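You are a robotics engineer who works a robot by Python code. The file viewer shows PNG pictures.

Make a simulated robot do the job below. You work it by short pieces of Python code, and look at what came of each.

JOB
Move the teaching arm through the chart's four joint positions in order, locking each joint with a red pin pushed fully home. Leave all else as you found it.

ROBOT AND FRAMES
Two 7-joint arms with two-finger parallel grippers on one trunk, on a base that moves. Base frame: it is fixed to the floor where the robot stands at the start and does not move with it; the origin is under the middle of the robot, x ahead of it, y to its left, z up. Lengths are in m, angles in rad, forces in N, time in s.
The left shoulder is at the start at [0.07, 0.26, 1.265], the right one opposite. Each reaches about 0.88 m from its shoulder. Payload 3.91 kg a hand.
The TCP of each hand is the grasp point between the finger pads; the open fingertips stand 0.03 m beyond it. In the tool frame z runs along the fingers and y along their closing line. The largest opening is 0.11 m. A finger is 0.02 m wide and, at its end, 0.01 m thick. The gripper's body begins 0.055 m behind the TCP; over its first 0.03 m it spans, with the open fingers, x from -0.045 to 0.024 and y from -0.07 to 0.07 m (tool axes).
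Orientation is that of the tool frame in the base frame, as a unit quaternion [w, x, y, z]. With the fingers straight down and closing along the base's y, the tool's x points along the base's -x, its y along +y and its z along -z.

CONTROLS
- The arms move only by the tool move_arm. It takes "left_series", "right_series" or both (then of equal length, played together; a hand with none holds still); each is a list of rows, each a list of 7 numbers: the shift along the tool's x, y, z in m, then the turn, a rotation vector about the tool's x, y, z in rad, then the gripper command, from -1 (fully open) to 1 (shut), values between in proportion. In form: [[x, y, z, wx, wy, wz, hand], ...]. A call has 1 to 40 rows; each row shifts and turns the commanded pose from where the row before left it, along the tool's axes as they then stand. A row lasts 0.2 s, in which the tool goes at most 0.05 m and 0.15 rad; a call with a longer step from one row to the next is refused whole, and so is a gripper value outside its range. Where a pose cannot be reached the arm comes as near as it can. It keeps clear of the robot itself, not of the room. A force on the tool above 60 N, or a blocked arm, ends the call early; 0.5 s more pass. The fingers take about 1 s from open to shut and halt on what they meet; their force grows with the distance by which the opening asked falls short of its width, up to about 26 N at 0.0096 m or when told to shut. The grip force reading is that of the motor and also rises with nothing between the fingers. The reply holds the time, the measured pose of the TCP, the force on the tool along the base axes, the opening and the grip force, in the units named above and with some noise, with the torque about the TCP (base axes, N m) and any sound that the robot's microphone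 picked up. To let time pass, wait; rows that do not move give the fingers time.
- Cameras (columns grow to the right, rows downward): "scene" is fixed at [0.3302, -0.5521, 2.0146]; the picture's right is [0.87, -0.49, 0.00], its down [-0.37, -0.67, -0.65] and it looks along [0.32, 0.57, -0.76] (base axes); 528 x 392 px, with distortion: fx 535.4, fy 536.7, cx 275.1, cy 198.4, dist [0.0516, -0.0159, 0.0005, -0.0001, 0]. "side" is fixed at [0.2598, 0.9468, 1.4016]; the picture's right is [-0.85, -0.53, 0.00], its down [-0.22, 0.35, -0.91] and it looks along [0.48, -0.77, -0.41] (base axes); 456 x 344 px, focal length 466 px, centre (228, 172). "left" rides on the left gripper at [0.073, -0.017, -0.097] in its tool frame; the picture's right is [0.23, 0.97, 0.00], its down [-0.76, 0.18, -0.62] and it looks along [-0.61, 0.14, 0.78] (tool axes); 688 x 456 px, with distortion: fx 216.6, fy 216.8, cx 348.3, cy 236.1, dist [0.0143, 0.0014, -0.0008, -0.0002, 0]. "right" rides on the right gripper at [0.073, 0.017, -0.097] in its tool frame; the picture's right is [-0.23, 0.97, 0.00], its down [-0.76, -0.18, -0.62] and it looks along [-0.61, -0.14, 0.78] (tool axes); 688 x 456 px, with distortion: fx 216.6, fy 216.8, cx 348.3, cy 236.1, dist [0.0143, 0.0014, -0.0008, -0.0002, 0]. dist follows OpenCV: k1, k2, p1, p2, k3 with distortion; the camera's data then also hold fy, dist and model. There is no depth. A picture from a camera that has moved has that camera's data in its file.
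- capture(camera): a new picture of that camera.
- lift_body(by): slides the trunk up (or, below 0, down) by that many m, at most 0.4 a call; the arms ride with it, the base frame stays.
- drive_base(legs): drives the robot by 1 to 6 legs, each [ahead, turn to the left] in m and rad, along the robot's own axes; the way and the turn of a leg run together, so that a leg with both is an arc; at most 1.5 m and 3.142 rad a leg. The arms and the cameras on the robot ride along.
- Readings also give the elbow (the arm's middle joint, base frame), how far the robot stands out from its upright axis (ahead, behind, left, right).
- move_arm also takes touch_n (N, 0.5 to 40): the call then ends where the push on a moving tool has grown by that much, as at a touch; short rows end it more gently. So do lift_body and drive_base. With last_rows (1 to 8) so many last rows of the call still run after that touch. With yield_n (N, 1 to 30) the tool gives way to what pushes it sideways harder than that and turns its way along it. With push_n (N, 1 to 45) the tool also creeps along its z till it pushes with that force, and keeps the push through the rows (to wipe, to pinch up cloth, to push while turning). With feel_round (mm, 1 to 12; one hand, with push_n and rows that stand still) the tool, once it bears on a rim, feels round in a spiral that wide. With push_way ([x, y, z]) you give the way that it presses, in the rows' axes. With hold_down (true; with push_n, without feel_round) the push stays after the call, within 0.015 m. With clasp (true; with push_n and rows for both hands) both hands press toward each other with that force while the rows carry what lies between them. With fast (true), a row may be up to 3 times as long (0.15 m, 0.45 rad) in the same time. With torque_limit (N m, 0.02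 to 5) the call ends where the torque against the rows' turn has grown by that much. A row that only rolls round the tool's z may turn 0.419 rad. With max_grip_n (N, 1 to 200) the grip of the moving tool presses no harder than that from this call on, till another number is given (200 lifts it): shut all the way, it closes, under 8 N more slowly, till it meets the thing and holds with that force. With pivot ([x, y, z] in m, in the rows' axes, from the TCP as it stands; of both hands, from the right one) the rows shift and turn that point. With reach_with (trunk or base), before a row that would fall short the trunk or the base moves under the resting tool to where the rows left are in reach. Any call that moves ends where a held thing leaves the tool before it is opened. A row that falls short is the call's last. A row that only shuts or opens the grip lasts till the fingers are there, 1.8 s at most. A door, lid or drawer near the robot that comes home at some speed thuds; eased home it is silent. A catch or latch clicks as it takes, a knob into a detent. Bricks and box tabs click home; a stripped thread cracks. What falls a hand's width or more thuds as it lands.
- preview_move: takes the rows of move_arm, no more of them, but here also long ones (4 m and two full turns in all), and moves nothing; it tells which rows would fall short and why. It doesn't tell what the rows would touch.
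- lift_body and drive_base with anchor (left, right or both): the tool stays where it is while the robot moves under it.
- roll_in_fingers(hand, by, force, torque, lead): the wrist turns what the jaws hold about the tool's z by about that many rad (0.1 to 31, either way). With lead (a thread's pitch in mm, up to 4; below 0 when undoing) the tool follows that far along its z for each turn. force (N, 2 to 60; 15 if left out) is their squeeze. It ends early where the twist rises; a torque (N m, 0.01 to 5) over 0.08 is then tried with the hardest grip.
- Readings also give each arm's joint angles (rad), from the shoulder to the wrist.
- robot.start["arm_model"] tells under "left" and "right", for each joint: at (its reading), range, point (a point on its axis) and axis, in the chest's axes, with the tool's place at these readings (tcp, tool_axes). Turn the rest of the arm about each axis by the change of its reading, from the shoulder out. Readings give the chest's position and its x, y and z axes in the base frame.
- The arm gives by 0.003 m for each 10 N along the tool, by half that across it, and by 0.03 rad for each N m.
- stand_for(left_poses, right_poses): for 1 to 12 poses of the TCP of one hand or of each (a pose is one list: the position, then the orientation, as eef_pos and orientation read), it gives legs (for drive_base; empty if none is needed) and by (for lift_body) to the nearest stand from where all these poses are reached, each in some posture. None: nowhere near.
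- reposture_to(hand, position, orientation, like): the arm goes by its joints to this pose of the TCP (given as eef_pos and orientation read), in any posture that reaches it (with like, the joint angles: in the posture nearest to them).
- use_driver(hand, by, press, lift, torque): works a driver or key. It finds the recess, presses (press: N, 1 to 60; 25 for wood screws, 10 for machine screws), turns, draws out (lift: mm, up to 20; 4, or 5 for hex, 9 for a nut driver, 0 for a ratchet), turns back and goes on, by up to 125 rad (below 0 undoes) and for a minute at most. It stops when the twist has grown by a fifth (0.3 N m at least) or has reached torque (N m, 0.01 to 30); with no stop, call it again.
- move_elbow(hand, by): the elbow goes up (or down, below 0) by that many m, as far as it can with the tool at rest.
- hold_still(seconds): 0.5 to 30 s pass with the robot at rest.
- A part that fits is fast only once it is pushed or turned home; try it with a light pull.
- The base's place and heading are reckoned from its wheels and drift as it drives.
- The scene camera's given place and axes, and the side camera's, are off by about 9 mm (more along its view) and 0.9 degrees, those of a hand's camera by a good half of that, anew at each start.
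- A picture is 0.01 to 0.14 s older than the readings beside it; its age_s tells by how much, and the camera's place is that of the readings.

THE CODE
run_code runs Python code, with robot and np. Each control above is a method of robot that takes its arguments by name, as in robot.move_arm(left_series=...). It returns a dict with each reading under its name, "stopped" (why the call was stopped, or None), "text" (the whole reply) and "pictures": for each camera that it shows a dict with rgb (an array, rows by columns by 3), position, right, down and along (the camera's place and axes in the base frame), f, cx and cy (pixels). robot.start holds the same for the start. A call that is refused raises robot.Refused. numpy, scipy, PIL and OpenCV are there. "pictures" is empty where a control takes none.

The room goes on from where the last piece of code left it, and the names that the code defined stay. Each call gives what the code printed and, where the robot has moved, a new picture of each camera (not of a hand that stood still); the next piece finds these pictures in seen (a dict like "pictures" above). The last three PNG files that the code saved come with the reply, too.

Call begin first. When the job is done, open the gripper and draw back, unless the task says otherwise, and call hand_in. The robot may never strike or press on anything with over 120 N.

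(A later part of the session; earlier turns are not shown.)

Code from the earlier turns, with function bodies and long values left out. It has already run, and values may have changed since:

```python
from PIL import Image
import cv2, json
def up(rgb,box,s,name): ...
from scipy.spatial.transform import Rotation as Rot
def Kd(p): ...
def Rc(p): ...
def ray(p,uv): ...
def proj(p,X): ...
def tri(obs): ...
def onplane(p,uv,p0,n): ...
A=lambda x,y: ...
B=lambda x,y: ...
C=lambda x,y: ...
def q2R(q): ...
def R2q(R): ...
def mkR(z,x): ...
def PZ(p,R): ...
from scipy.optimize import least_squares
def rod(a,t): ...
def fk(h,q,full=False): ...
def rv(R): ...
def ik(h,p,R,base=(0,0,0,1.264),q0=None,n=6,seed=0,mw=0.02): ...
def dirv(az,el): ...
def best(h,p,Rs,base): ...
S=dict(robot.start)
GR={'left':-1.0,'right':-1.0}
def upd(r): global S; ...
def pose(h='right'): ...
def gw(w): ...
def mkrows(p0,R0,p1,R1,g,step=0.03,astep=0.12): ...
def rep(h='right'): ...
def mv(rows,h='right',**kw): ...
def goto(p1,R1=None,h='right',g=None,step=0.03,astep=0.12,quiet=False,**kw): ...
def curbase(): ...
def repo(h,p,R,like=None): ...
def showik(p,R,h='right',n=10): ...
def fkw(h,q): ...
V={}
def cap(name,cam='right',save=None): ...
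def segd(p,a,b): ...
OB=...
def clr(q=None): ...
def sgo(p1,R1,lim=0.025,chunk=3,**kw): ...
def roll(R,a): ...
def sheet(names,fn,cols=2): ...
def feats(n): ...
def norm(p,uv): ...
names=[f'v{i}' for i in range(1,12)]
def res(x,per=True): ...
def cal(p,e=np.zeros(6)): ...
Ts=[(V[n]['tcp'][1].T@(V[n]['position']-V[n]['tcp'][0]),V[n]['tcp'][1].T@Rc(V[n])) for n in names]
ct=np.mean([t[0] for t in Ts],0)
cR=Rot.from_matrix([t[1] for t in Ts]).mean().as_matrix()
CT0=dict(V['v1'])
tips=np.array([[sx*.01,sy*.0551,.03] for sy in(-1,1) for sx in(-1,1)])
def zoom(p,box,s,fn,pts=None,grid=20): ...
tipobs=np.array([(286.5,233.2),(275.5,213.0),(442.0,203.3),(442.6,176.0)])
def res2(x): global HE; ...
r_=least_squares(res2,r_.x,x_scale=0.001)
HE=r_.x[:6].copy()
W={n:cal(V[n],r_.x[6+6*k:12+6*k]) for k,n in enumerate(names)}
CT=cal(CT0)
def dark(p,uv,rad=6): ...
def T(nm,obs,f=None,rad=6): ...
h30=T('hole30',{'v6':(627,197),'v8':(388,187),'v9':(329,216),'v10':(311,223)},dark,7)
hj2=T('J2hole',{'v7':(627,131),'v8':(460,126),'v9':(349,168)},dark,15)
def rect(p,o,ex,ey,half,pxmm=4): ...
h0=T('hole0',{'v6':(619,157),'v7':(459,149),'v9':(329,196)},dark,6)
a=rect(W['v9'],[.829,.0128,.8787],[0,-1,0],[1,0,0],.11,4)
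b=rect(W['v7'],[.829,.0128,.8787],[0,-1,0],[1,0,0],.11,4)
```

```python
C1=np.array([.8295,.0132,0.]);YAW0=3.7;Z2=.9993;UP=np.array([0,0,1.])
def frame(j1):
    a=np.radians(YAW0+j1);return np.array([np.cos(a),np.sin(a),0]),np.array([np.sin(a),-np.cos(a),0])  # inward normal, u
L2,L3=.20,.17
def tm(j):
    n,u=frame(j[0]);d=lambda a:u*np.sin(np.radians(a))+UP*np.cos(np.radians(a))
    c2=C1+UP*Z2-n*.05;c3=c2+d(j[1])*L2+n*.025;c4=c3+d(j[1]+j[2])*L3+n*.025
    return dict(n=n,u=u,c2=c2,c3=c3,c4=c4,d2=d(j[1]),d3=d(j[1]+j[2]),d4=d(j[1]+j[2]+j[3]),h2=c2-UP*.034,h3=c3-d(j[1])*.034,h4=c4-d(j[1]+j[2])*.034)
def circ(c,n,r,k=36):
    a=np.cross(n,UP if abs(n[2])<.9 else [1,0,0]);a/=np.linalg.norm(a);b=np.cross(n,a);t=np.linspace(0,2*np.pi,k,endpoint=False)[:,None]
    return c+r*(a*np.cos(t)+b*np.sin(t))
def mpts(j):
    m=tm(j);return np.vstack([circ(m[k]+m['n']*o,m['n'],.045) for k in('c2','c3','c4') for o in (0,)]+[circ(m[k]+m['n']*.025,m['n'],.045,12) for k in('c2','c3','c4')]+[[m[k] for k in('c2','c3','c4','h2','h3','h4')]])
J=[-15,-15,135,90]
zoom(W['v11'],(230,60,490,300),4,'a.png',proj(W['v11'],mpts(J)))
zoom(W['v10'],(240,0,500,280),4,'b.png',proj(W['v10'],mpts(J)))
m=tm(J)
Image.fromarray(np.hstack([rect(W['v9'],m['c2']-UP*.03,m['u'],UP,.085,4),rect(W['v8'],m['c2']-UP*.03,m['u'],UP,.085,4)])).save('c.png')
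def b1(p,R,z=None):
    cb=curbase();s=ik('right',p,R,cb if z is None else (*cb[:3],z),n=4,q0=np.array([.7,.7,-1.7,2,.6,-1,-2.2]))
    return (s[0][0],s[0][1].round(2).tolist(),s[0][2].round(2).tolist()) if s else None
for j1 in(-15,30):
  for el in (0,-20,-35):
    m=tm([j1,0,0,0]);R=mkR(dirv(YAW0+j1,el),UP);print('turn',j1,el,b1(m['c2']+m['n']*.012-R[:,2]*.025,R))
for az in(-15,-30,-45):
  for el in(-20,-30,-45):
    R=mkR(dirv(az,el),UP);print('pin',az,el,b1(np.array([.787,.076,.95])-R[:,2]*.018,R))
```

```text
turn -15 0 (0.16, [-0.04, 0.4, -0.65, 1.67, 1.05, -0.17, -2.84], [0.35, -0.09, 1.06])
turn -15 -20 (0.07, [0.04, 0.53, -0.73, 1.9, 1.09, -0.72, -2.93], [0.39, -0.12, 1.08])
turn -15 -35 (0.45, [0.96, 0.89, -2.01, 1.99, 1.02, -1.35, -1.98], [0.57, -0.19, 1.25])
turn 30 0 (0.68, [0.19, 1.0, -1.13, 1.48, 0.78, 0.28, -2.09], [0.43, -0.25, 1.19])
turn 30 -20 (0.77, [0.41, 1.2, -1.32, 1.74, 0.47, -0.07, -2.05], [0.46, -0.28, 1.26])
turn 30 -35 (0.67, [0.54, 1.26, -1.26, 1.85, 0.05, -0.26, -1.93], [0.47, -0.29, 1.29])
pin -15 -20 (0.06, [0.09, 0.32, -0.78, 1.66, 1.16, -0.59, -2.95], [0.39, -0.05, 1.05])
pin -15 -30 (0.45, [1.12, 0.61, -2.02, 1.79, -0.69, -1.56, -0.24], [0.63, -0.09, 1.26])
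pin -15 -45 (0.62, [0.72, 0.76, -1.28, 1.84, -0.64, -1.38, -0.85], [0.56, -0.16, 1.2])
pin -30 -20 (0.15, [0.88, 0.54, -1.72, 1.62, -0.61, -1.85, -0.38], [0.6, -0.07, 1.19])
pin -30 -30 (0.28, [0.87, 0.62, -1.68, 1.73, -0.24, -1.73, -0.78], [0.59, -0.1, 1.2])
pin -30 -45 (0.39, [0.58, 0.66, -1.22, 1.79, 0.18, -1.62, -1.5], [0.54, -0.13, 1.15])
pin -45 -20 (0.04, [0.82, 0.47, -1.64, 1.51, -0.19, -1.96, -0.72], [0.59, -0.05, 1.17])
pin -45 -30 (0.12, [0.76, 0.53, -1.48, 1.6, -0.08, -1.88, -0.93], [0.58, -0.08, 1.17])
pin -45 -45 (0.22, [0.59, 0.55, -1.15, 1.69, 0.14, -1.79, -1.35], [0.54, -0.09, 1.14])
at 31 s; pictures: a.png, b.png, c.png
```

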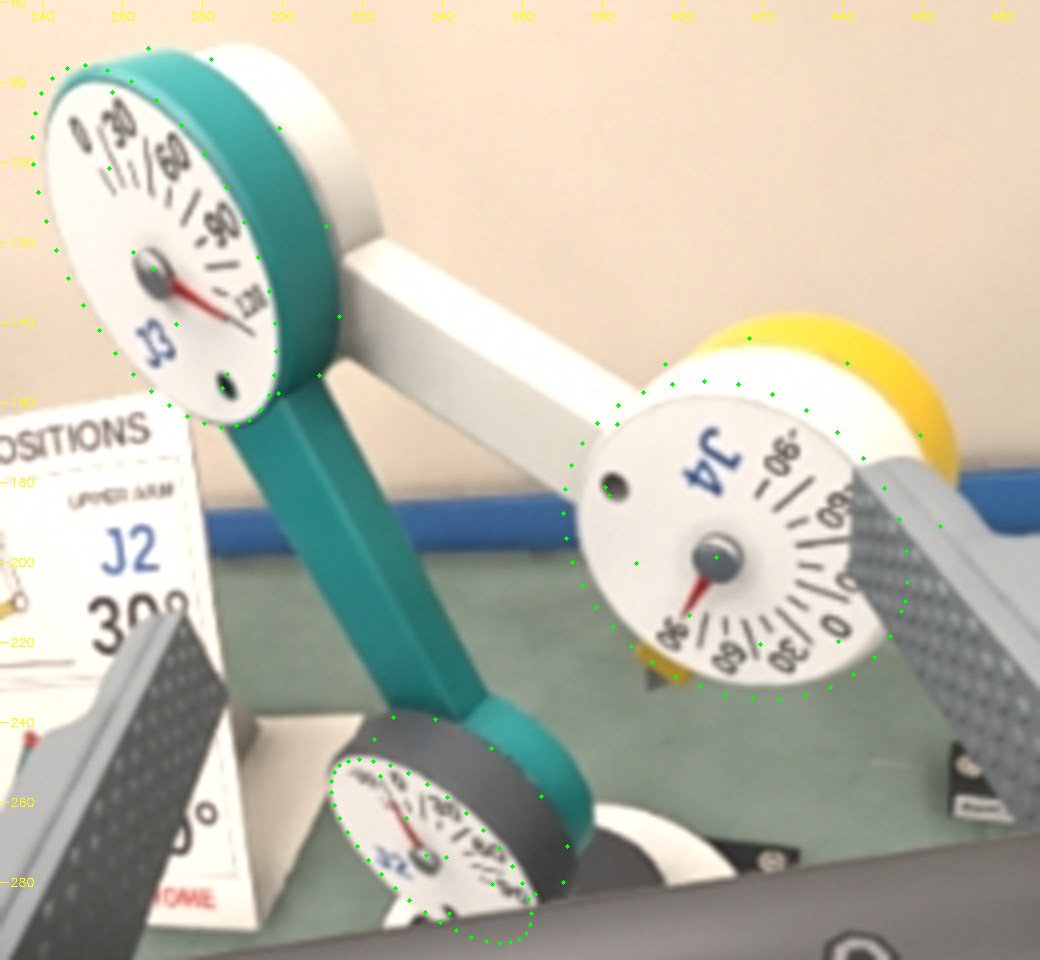

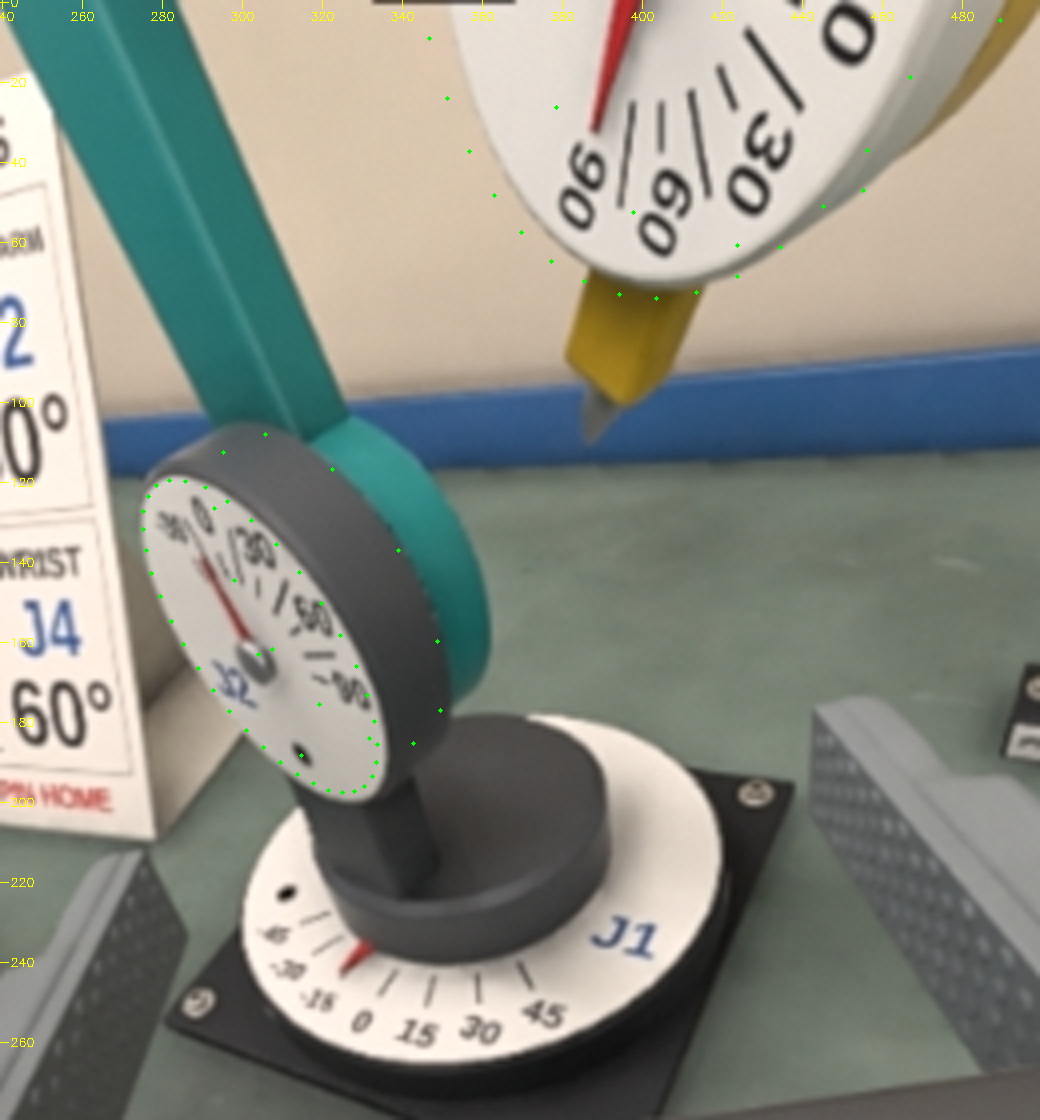

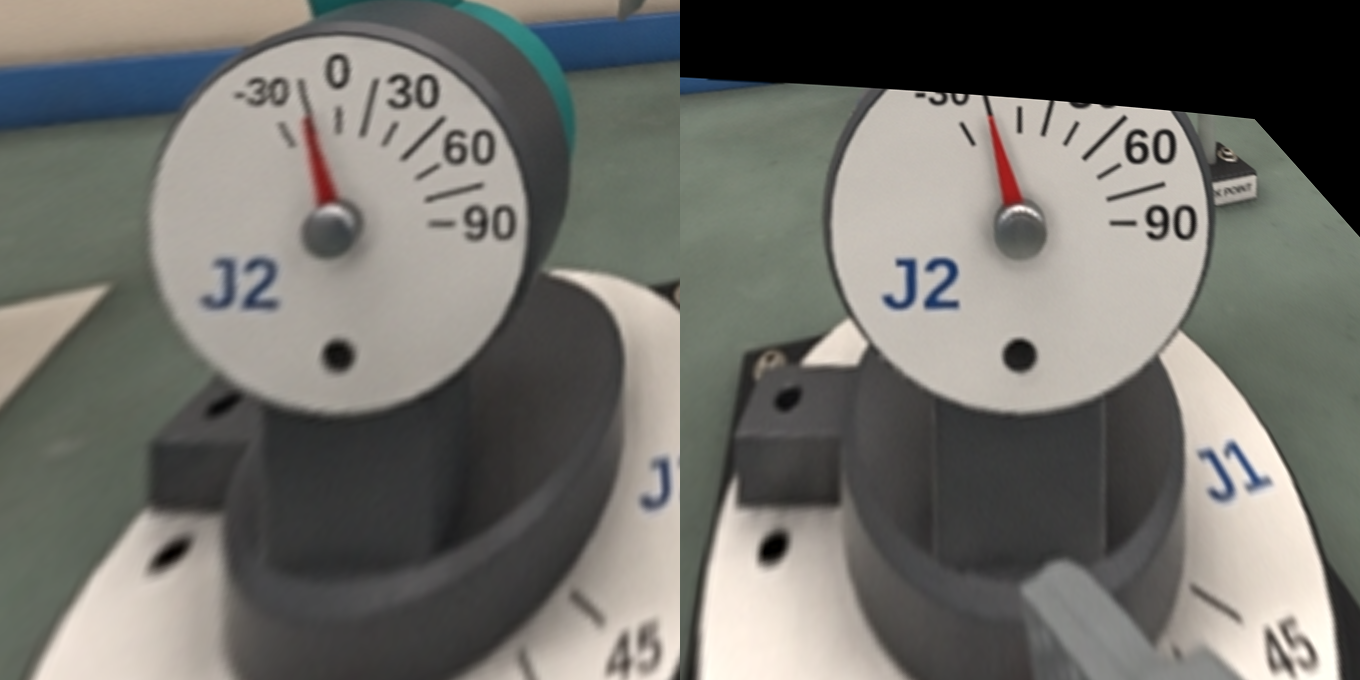

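```python
def setOB(j):
    global OB
    m=tm(j);n=m['n']
    OB=[(m['c2']+n*.025,.055),(m['c3']+n*.025,.055),(m['c4']+n*.025,.055),((m['c2']+m['c3'])/2+n*.025,.03),((m['c3']+m['c4'])/2+n*.025,.03)]
setOB(J)
def capw(name):
    cap(name);W[name]=cal(V[name]);return W[name]
m=tm(J);R=mkR(dirv(YAW0-15,-33),UP)
pg=m['c2']+m['n']*.014-R[:,2]*.024
sgo(np.array([.68,-.03,1.08]),mkR(dirv(10,-20),UP)) and sgo(pg-m['n']*.05,R)
w=capw('w1');zoom(w,(200,60,520,300),3,'a.png',proj(w,mpts(J)))
```

```text
at [ 0.6786 -0.0279  1.0807] err [-1.4  2.1  0.7] [ 0.2 -0.1  0.1] q [ 0.47  1.22 -1.77  2.3   1.32 -0.59 -2.54] elb [0.4486, -0.2879, 1.2699] {'upper': 0.359, 'elbow': 0.324, 'fore': 0.295, 'wrist': 0.168, 'cam': 0.155}
PREVIEW right hand would fall short: row 4 (row 4: joint 5, 7 at its end (1 is at the shoulder); short by 0.014 m and 0.07 rad; another posture of the arm reaches the last pose; with reach_with the robot looks for a place from which the rows are in reach)
at 32 s; pictures: scene, right, side, a.png
```

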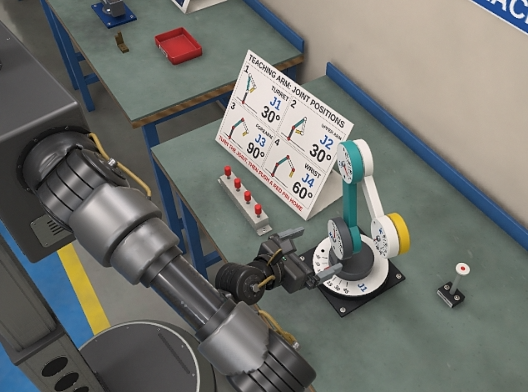

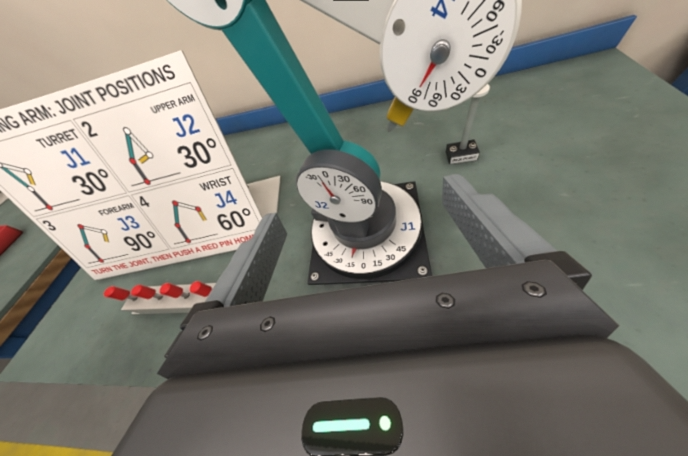

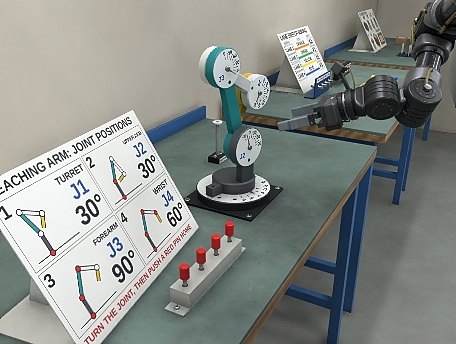

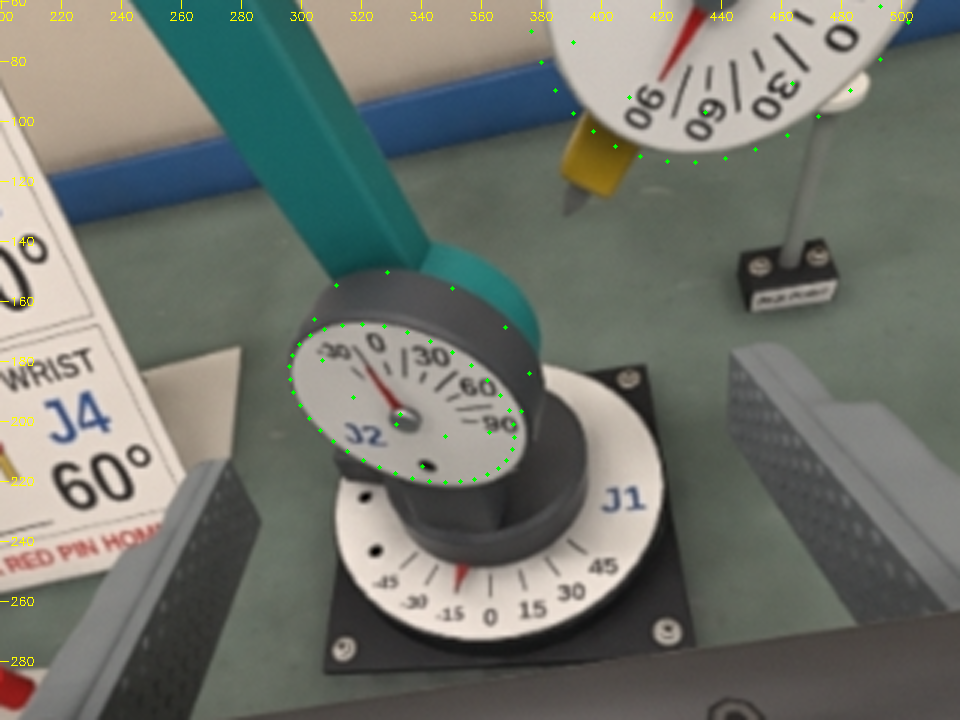

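```python
for el in(-33,-40):
    R=mkR(dirv(YAW0-15,el),UP);pg=m['c2']+m['n']*.014-R[:,2]*.024
    for b in(.05,0):
        print(el,b,pg);showik(pg-R[:,2]*b,R,n=8)
    p0,R0=pose()
    print(robot.preview_move(right_series=mkrows(p0,R0,pg-R[:,2]*.05,R,-1)+[[0,0,.025,0,0,0,-1]]*2)['text'])
```

```text
-33 0.05 [0.7745 0.0242 1.0124]
   0.34 [0.98, 0.92, -1.63, 2.17, -0.87, -1.59, -0.43] elbow [0.58, -0.2, 1.27]
   0.29 [-0.1, 0.04, -0.14, 2.17, 0.87, -0.98, 2.71] elbow [0.31, 0.03, 1.03]
-33 0 [0.7745 0.0242 1.0124]
   0.26 [0.44, 0.8, -1.3, 1.96, 1.21, -1.19, -2.61] elbow [0.49, -0.18, 1.16]
   0.26 [1.41, 0.71, -2.31, 1.99, -0.75, -1.42, -0.07] elbow [0.65, -0.13, 1.34]
   0.15 [-0.04, -0.06, 0.08, 2.0, 0.51, -0.91, 2.86] elbow [0.33, 0.06, 1.03]
right hand would fall short: row 4 (row 4: joint 5, 7 at its end (1 is at the shoulder); short by 0.022 m and 0.105 rad; another posture of the arm reaches the last pose; with reach_with the robot looks for a place from which the rows are in reach)
-40 0.05 [0.7762 0.0239 1.0147]
   0.32 [0.42, 0.92, -0.85, 2.19, -0.62, -1.48, -1.14] elbow [0.49, -0.22, 1.2]
   0.32 [0.55, 0.99, -1.12, 2.2, -0.28, -1.48, -1.29] elbow [0.51, -0.23, 1.22]
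   0.31 [0.69, 1.02, -1.36, 2.2, -0.02, -1.48, -1.4] elbow [0.52, -0.23, 1.24]
   0.28 [0.05, -0.12, -0.02, 2.18, 1.14, -1.13, 2.23] elbow [0.35, 0.09, 1.04]
-40 0 [0.7762 0.0239 1.0147]
   0.49 [0.59, 0.97, -1.28, 2.02, 0.2, -1.33, -1.65] elbow [0.51, -0.22, 1.22]
   0.49 [0.84, 0.99, -1.51, 2.02, -0.23, -1.33, -1.14] elbow [0.55, -0.22, 1.26]
   0.32 [0.04, -0.07, 0.07, 2.01, 0.69, -1.08, 2.68] elbow [0.35, 0.07, 1.04]
right hand would fall short: row 4, 5 (row 4: joint 5, 7 at its end (1 is at the shoulder); short by 0.003 m and 0.017 rad; another posture of the arm reaches the last pose; with reach_with the robot looks for a place from which the rows are in reach)
at 32 s; pictures: scene, side
```

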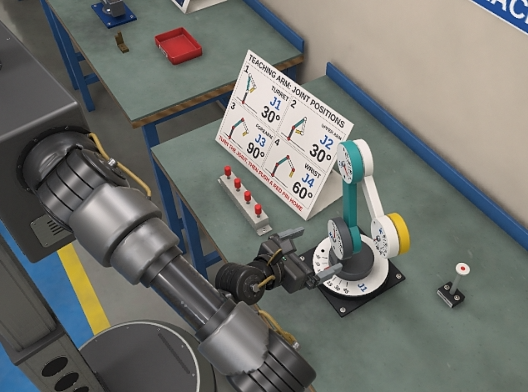

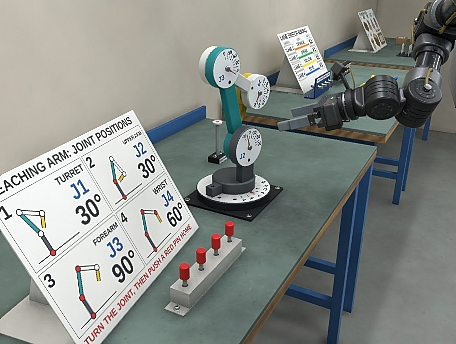

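```python
def jpath(p,R,like,k=7):
    s=ik('right',p,R,curbase(),q0=np.array(like,float),n=1)
    if not s: print('no ik');return None
    q0=np.array(S['right_joint angles']);q1=s[0][1];print('q1',q1.round(2),s[0][0])
    for u in np.linspace(0,1,k):
        q=q0+(q1-q0)*u;a,b,c=fkw('right',q);print('  ',a.round(3),b[:,2].round(2),clr(q))
    return q1
R=mkR(dirv(YAW0-15,-40),UP);pg=m['c2']+m['n']*.014-R[:,2]*.024
p=pg-m['n']*.08+UP*.01
q1=jpath(p,R,[0.69,1.02,-1.36,2.2,-0.02,-1.48,-1.4])
```

```text
q1 [ 0.68  0.97 -1.33  2.24 -0.64 -1.57 -0.81] 0.27
   [ 0.68  -0.029  1.08 ] [ 0.93  0.17 -0.34] {'upper': 0.359, 'elbow': 0.324, 'fore': 0.295, 'wrist': 0.168, 'cam': 0.155}
   [0.675 0.023 1.045] [ 0.83  0.26 -0.5 ] {'upper': 0.341, 'elbow': 0.306, 'fore': 0.269, 'wrist': 0.154, 'cam': 0.132}
   [0.665 0.057 1.018] [ 0.72  0.27 -0.64] {'upper': 0.323, 'elbow': 0.288, 'fore': 0.245, 'wrist': 0.144, 'cam': 0.119}
   [0.659 0.07  1.   ] [ 0.65  0.21 -0.73] {'upper': 0.305, 'elbow': 0.27, 'fore': 0.224, 'wrist': 0.14, 'cam': 0.11}
   [0.661 0.067 0.993] [ 0.63  0.1  -0.77] {'upper': 0.287, 'elbow': 0.252, 'fore': 0.205, 'wrist': 0.137, 'cam': 0.105}
   [0.674 0.055 1.001] [ 0.67 -0.04 -0.74] {'upper': 0.269, 'elbow': 0.234, 'fore': 0.188, 'wrist': 0.132, 'cam': 0.102}
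   [0.698 0.039 1.025] [ 0.75 -0.15 -0.64] {'upper': 0.252, 'elbow': 0.217, 'fore': 0.163, 'wrist': 0.126, 'cam': 0.093}
at 32 s; pictures: none, as the robot has not moved
```

```python
repo('right',p,R,q1)
sgo(pg-m['n']*.04,R)
w=capw('w2');zoom(w,(200,0,520,280),3,'a.png',proj(w,mpts(J)))
```

```text
t=35.3 right p=[0.6984 0.0404 1.0245] z=[ 0.748 -0.157 -0.645] x=[ 0.632 -0.125  0.765] F=[-0.9, -0.4, 0.4] T=[-0.03, -0.02, 0.02] w=0.1102 gf=0.0 stop=None
   q [ 0.67  0.96 -1.33  2.24 -0.61 -1.57 -0.84] elbow [0.5281, -0.219, 1.2302] chest [0.1934, 0.2777, 1.4121]
at [0.7357 0.0299 1.0145] err [-1.2 -1.8 -0.2] [ 0.5 -0.4  0.6] q [ 1.03  0.93 -1.7   2.12 -0.84 -1.42 -0.42] elb [0.5827, -0.1969, 1.2809] {'upper': 0.221, 'elbow': 0.186, 'fore': 0.117, 'wrist': 0.086, 'cam': 0.062}
at 36 s; pictures: scene, right, side, a.png
```

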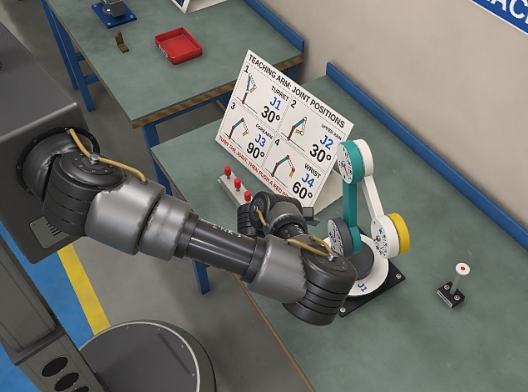

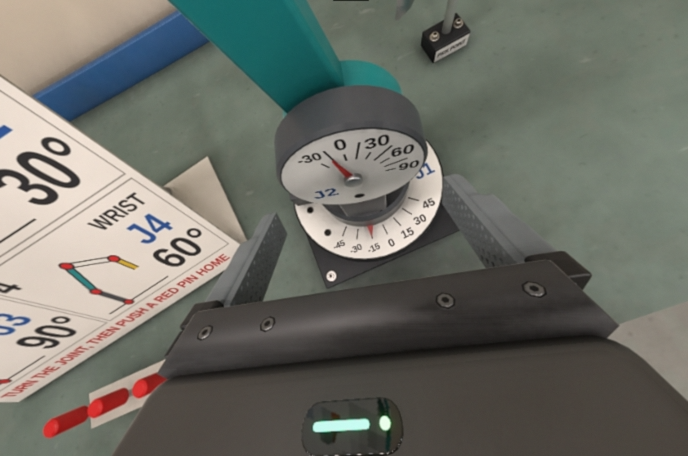

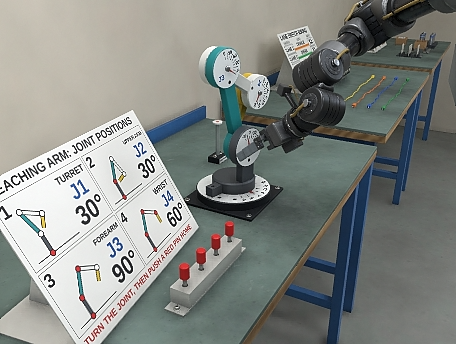

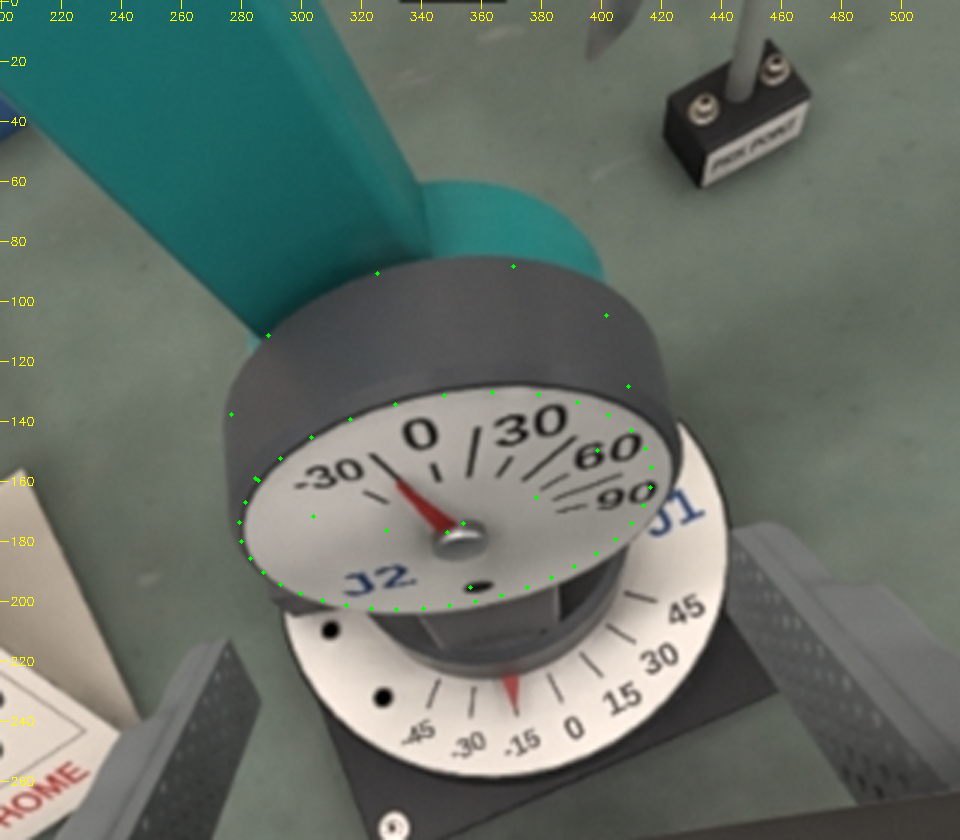

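```python
def off(w,X,n,rad=7):
    uv=proj(w,X)[0];d=dark(w,uv+[2,0],rad);d=dark(w,d,rad);return onplane(w,d,X,n)-X
print(off(w,h0,UP)*1000,off(w,h30,UP)*1000,off(w,hj2,m['n'],9)*1000)
pg2=pg+m['u']*.0017
goto(pg2-m['n']*.03,R)
goto(pg2,R,step=.005,touch_n=4)
w=capw('w3')
```

```text
[-1.1747 -2.7669  0.    ] [-1.025  -2.5131  0.    ] [-0.4504 -2.2539 -1.1492]
t=37.2 right p=[0.7487 0.031  1.0145] z=[ 0.749 -0.153 -0.645] x=[ 0.632 -0.126  0.764] F=[0.0, 0.7, 0.3] T=[0.0, 0.0, -0.01] w=0.1102 gf=0.1 stop=None
   err mm [ 2.3  2.9 -0.2] deg [-0.09  0.18 -0.15] q [ 0.94  0.93 -1.55  2.08 -0.86 -1.41 -0.5 ]
t=39.0 right p=[0.7745 0.0195 1.0152] z=[ 0.749 -0.153 -0.645] x=[ 0.632 -0.126  0.764] F=[0.3, 0.4, -0.5] T=[0.0, 0.01, 0.01] w=0.1102 gf=0.0 stop=None
   err mm [-1.3 -2.7  0.5] deg [-0.09  0.18 -0.15] q [ 1.2   0.92 -1.88  2.01 -0.68 -1.3  -0.49]
at 39 s; pictures: scene, right, side
```

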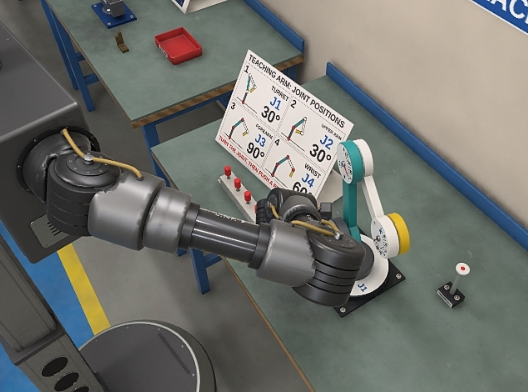

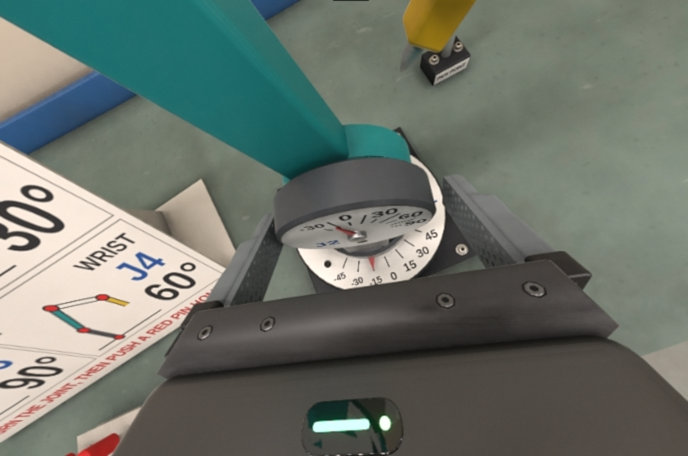

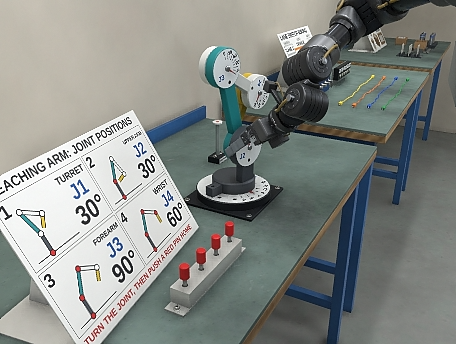

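```python
def still(t=.6,q=False):
    upd(robot.hold_still(seconds=t))
    if not q: rep()
for i in range(3): still(.7);print(S['right_joint angles'])
w=capw('w3');print(off(w,h30,UP)*1000,pg,pg2)
zoom(w,(240,120,480,300),4,'a.png',proj(w,mpts(J)))
```

```text
t=39.7 right p=[0.7744 0.0196 1.0151] z=[ 0.749 -0.153 -0.645] x=[ 0.632 -0.126  0.764] F=[-0.1, 1.0, -0.2] T=[-0.01, 0.0, 0.01] w=0.1102 gf=0.0 stop=None
[1.196, 0.916, -1.883, 2.016, -0.684, -1.304, -0.49]
t=40.4 right p=[0.7743 0.0196 1.015 ] z=[ 0.749 -0.153 -0.645] x=[ 0.632 -0.126  0.764] F=[0.0, -0.2, 0.6] T=[0.04, -0.01, 0.01] w=0.1102 gf=0.0 stop=None
[1.196, 0.916, -1.883, 2.016, -0.684, -1.304, -0.49]
t=41.1 right p=[0.7744 0.0196 1.015 ] z=[ 0.749 -0.153 -0.645] x=[ 0.632 -0.126  0.764] F=[0.7, 0.2, -1.2] T=[-0.01, -0.02, 0.05] w=0.1102 gf=0.0 stop=None
[1.196, 0.916, -1.883, 2.016, -0.684, -1.304, -0.49]
[ 0.8716 -0.835   0.    ] [0.7762 0.0239 1.0147] [0.7758 0.0222 1.0147]
at 41 s; pictures: scene, side, a.png
```

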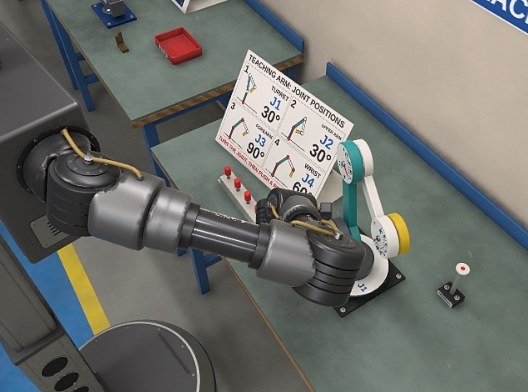

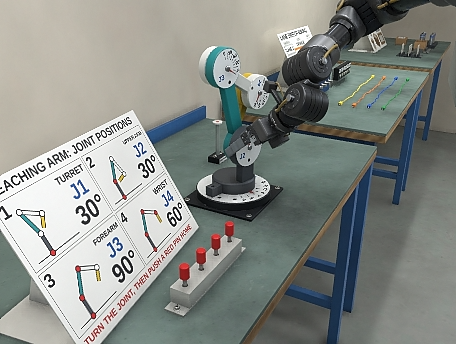

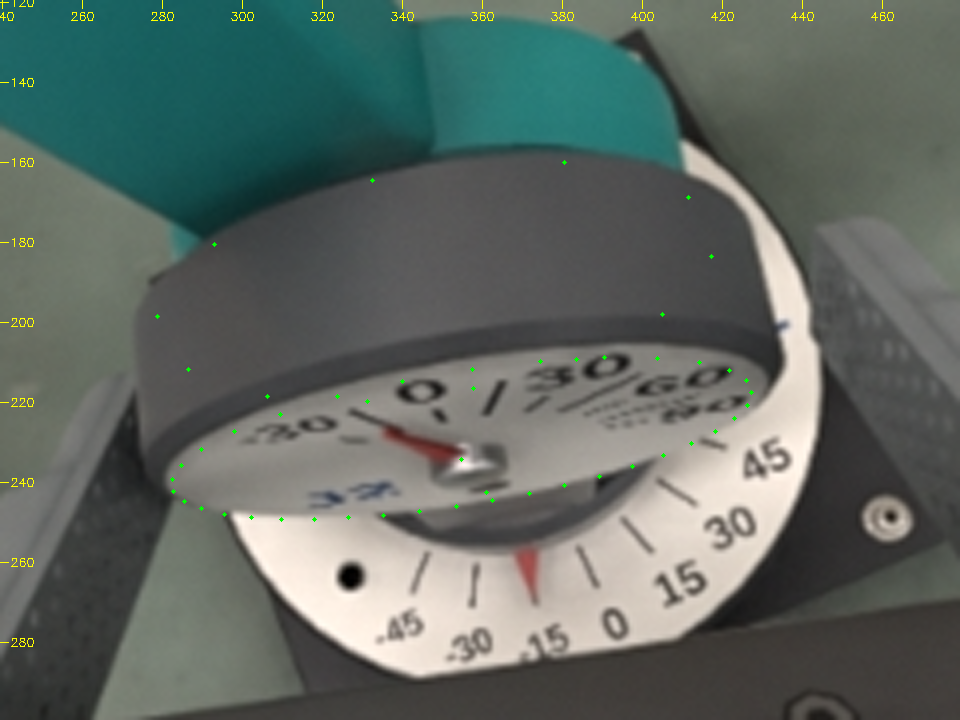

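```python
def go(p1,R1=None,**kw):
    kw.setdefault('quiet',True);r=goto(np.array(p1,float),R1,**kw);st=r['stopped'];still(.5,True);p,R=pose()
    print(f"go: p={p} err={((p-p1)*1000).round(1)} deg={np.degrees(rv(R@(R if R1 is None else R1).T)).round(1)} F={S['right_force']} T={S['right_ft_torque']} w={S['right_grip_width']} q={np.round(S['right_joint angles'],2)} stop={st}",snd(r));return r
def snd(r): return [l for l in r['text'].split('\n') if any(k in l.lower() for k in('sound','click','heard','thud'))]
def grip(g,**kw):
    r=mv([[0,0,0,0,0,0,g]],**kw);still(.5,True);rep();print(snd(r));return r
def capw(name,settle=False):
    if settle: still(.6,True)
    cap(name);W[name]=cal(V[name]);return W[name]
go(pg+m['u']*.0003+m['n']*.001,R,step=.003)
grip(gw(.101))
grip(1,max_grip_n=26)
w=capw('w4')
```

```text
go: p=[0.7766 0.0242 1.0151] err=[-0.5  0.8  0.4] deg=[-0.1  0.2 -0.2] F=[0.4, -0.3, 0.3] T=[0.0, 0.01, 0.03] w=0.1102 q=[ 1.17  0.9  -1.84  2.   -0.73 -1.31 -0.47] stop=None []
t=43.8 right p=[0.7772 0.0229 1.0159] z=[ 0.754 -0.153 -0.639] x=[ 0.626 -0.124  0.77 ] F=[-0.2, -3.3, -0.9] T=[-0.04, 0.04, -0.02] w=0.1013 gf=1.4 stop=None
[]
t=45.4 right p=[0.7765 0.0227 1.0142] z=[ 0.754 -0.157 -0.638] x=[ 0.626 -0.124  0.77 ] F=[-1.4, -4.6, 0.4] T=[-0.01, -0.2, 0.04] w=0.0996 gf=25.4 stop=None
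[]
at 45 s; pictures: scene, right, side
```

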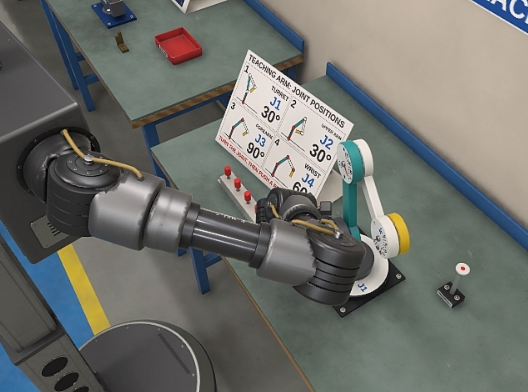

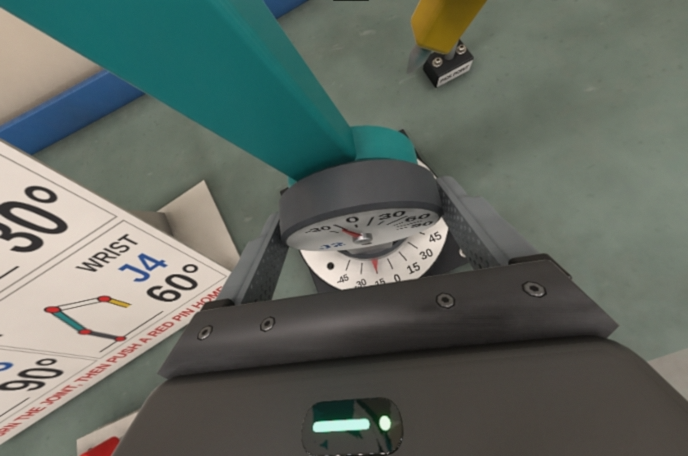

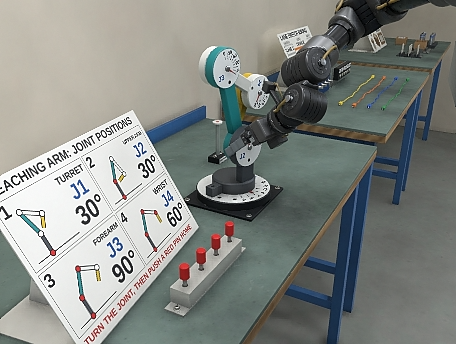

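```python
def arc(c,axis,deg,stepdeg=1.5,**kw):
    p,R=pose();axis=np.array(axis,float);c=np.array(c,float);c=c+axis*((p-c)@axis)
    n=max(1,int(np.ceil(abs(deg)/stepdeg)));w=R.T@axis*np.radians(deg)/n
    r=mv([[0,0,0,*map(float,w),GR['right']]]*n,pivot=[float(a) for a in R.T@(c-p)],**kw);st=r['stopped'];sn=snd(r)
    still(.5,True);p,R=pose();F=np.array(S['right_force']);Tq=np.array(S['right_ft_torque'])
    print(f"ang={np.degrees(rv(R@RREF.T)@axis):.2f} p={p} F={F} T={Tq} tau={(Tq+np.cross(p-c,F))@axis:.2f} w={S['right_grip_width']} stop={st}",sn,np.round(S['right_joint angles'],2),min(clr().values()));return r
RREF=pose()[1]
for i in range(5):
    r=arc(C1,UP,3)
    if r['stopped'] or np.linalg.norm(S['right_force'])>30: break
w=capw('w5')
```

```text
ang=2.61 p=[0.778  0.0198 1.0148] F=[0.7 0.5 3. ] T=[-0.35 -0.1  -0.61] tau=-0.64 w=0.0996 stop=None [] [ 1.35  0.89 -2.16  2.02 -0.41 -1.27 -0.6 ] 0.032
ang=5.44 p=[0.7759 0.0175 1.0153] F=[ 2.2 -1.1  2.4] T=[ 0.09 -0.08 -0.06] tau=-0.01 w=0.0996 stop=None [] [ 1.42  0.89 -2.33  2.03 -0.13 -1.23 -0.8 ] 0.033
ang=8.31 p=[0.7755 0.014  1.0158] F=[0.6 0.5 3.3] T=[-0.1   0.05 -0.58] tau=-0.61 w=0.0996 stop=None [] [ 1.46  0.92 -2.42  2.04  0.07 -1.18 -0.98] 0.03
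ang=11.34 p=[0.7765 0.0125 1.0155] F=[ 1.  -1.2  2.2] T=[ 0.05  0.11 -0.41] tau=-0.35 w=0.0996 stop=None [] [ 1.43  0.94 -2.44  2.03  0.24 -1.12 -1.16] 0.029
ang=14.36 p=[0.7754 0.0101 1.0154] F=[-1.6 -1.5 -0.2] T=[-0.2  -0.02 -0.67] tau=-0.59 w=0.0996 stop=None [] [ 1.4   0.98 -2.4   2.03  0.29 -1.06 -1.28] 0.027
at 52 s; pictures: scene, right, side
```

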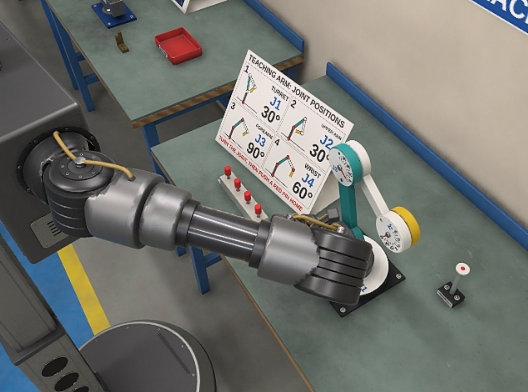

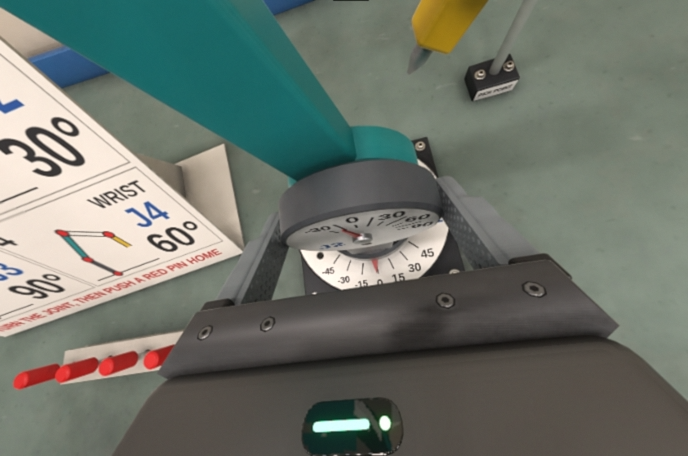

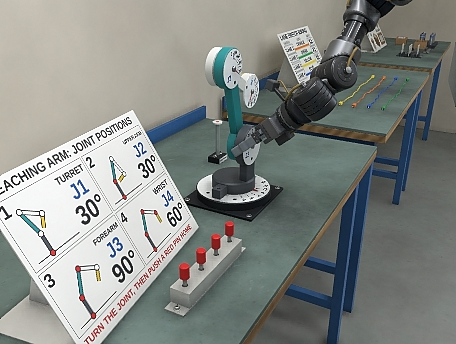

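```python
for i,d in enumerate([9,9,9]):
    J[0]=9*(i+1);setOB(J)
    r=arc(C1,UP,d)
    if r['stopped'] or np.linalg.norm(S['right_force'])>30: break
w=capw('w6')
n0,u0=frame(0)
Image.fromarray(rect(w,C1+UP*.8788,u0,n0,.1,5)).save('a.png')
```

```text
ang=23.40 p=[ 0.7765 -0.      1.017 ] F=[-2.4 -0.5 -0.2] T=[-0.02  0.01 -0.48] tau=-0.49 w=0.0996 stop=None [] [ 1.27  1.11 -2.22  2.    0.29 -0.84 -1.52] 0.031
ang=32.69 p=[ 0.7799 -0.0063  1.0152] F=[-3.7 -0.6  0.2] T=[-0.04 -0.05 -0.42] tau=-0.46 w=0.0996 stop=None [] [ 1.24  1.18 -2.15  1.95  0.24 -0.61 -1.62] 0.03
ang=41.41 p=[ 0.7835 -0.0148  1.015 ] F=[-2.9 -0.7 -0.1] T=[ 0.02 -0.05 -0.47] tau=-0.52 w=0.0996 stop=None [] [ 1.26  1.21 -2.15  1.89  0.2  -0.41 -1.7 ] 0.029
at 58 s; pictures: scene, right, side, a.png
```

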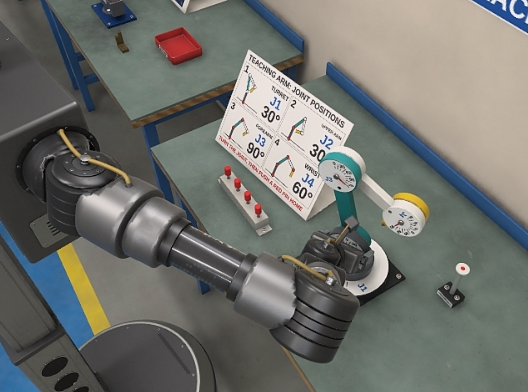

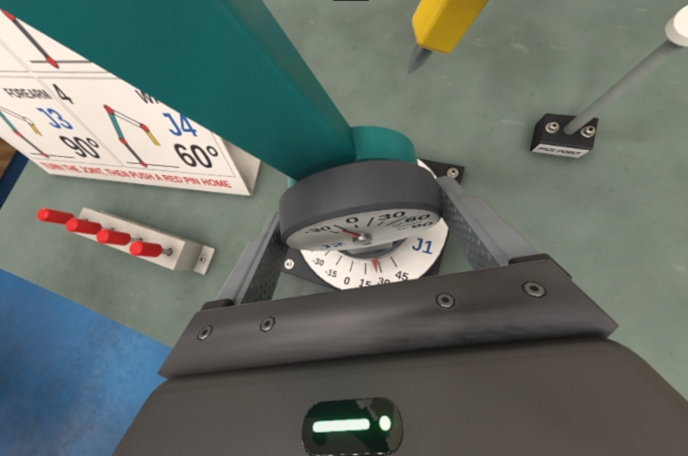

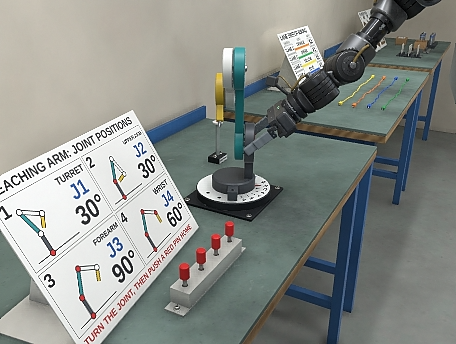

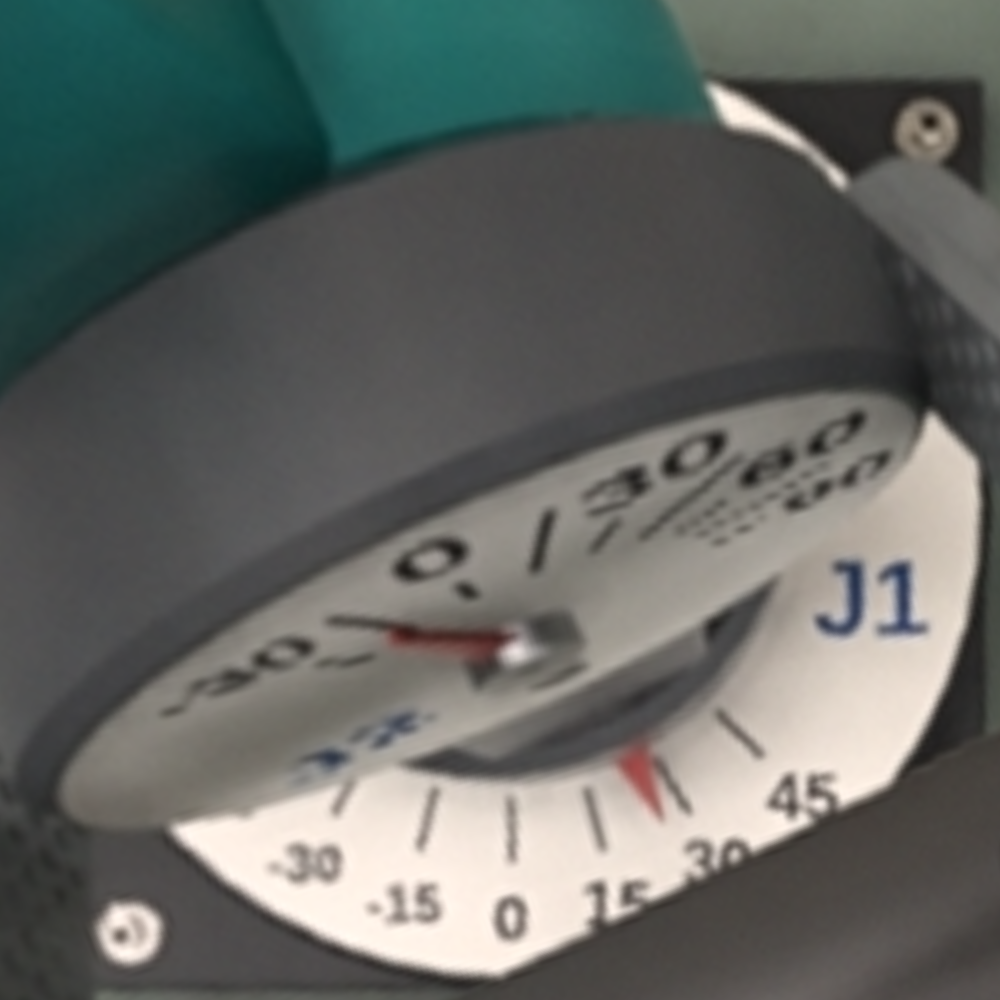

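```python
def samp(w,X):
    uv=proj(w,X.reshape(-1,3)).reshape(*X.shape[:2],2).astype(np.float32)
    return cv2.remap(w['rgb'],uv[...,0],uv[...,1],cv2.INTER_CUBIC).astype(float)
def polar(w,c,e0,e1,angs,rs):
    a=np.radians(angs)[None,:,None];r=np.array(rs)[:,None,None]
    return samp(w,c+r*(np.cos(a)*e0+np.sin(a)*e1))
def readj1(w,g,dz=0.0):
    angs=np.arange(g-40,g+40,.1);im=polar(w,C1+UP*.8788,-n0,u0,angs,np.linspace(.0635,.0685,8)).mean(0)
    red=im[:,0]-im[:,1];red-=np.median(red);red=np.clip(red-.2*red.max(),0,None);pa=(red*angs).sum()/red.sum()
    tk=[]
    for t in range(-45,46,15):
        if 7<abs(t-pa)<33:
            s=np.abs(angs-t)<5;d=np.median(im[s,1])-im[s,1];d=np.clip(d-.3*d.max(),0,None);tk.append((t,(d*angs[s]).sum()/d.sum()))
    tk=np.array(tk);co=np.polyfit(tk[:,1],tk[:,0],min(2,len(tk)-1) if len(tk)>3 else 1)
    return round(float(np.polyval(co,pa)),2),round(float(pa),2),tk.round(2).tolist()
for n_,g in[('v7',-15),('v9',-15),('w1',-15),('w2',-15),('w3',-15),('w4',-15),('w5',0),('w6',25)]: print(n_,readj1(W[n_],g))
arc(C1,UP,3);print(readj1(capw('w7'),28))
```

```text
v7 (-13.6, -13.53, [[-45.0, -45.08], [-30.0, -30.08], [0.0, 0.21], [15.0, 15.29]])
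v9 (-16.47, -16.63, [[-45.0, -45.07], [-30.0, -30.15], [0.0, -0.11], [15.0, 14.95]])
w1 (-16.04, -14.24, [[-45.0, -43.65], [-30.0, -28.32], [0.0, 1.85], [15.0, 16.89]])
w2 (-15.03, -12.87, [[-45.0, -42.87], [-30.0, -27.87], [0.0, 2.05], [15.0, 16.66]])
w3 (-15.1, -14.49, [[-45.0, -44.99], [-30.0, -29.66], [0.0, 0.82], [15.0, 15.96]])
w4 (-15.25, -13.99, [[-45.0, -43.72], [-30.0, -28.79], [0.0, 1.23], [15.0, 15.91]])
w5 (-1.18, -0.61, [[-30.0, -29.45], [-15.0, -14.46], [15.0, 15.59], [30.0, 30.57]])
w6 (25.62, 26.9, [[0.0, 2.1], [15.0, 16.6], [45.0, 45.67]])
ang=44.75 p=[ 0.7853 -0.0163  1.016 ] F=[-3.8 -0.1  0.7] T=[-0.15  0.04 -0.46] tau=-0.57 w=0.0996 stop=None [] [ 1.27  1.22 -2.15  1.86  0.18 -0.32 -1.73] 0.032
(29.05, 28.99, [[0.0, 0.41], [15.0, 15.06], [45.0, 44.73]])
at 59 s; pictures: scene, right, side
```

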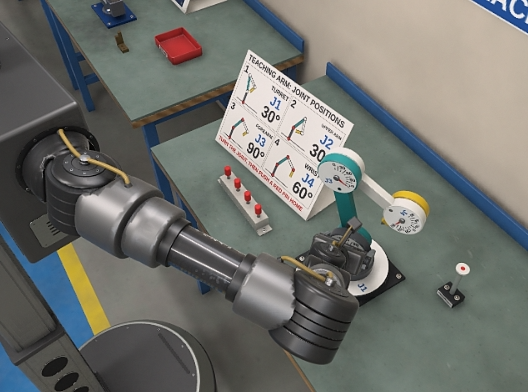

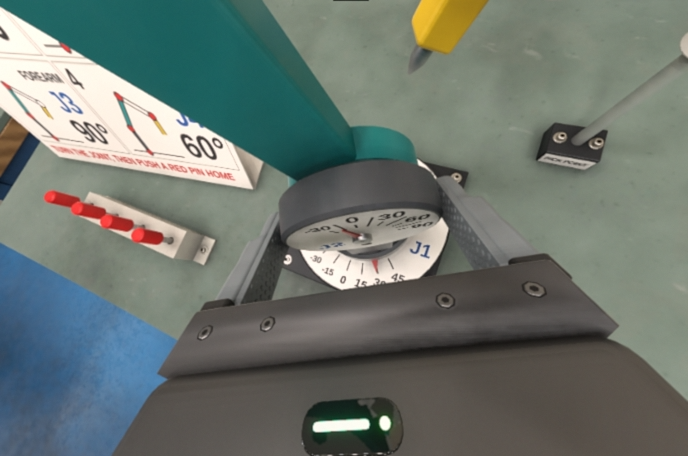

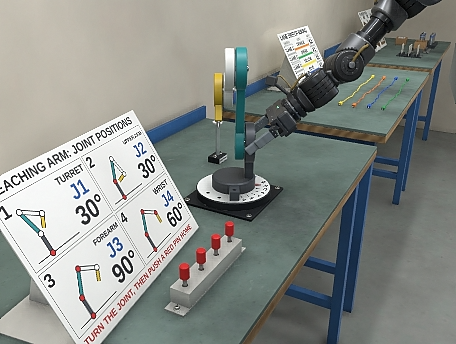

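```python
for i in range(5):
    a=np.mean([readj1(capw('w7'),30)[0] for k in range(2)]);print(a)
    if a>29.72: break
    arc(C1,UP,min(.5,29.88-a))
```

```text
29.03
ang=45.14 p=[ 0.7855 -0.0165  1.016 ] F=[-3.6  0.7  1.2] T=[-0.01 -0.06 -0.45] tau=-0.59 w=0.0996 stop=None [] [ 1.27  1.22 -2.15  1.86  0.18 -0.31 -1.73] 0.032
29.285
ang=45.56 p=[ 0.7845 -0.0175  1.0135] F=[-2.7  1.1  0.1] T=[-0.01  0.   -0.48] tau=-0.61 w=0.0996 stop=None [] [ 1.27  1.22 -2.15  1.85  0.18 -0.3  -1.73] 0.032
29.82
at 61 s; pictures: scene, side
```

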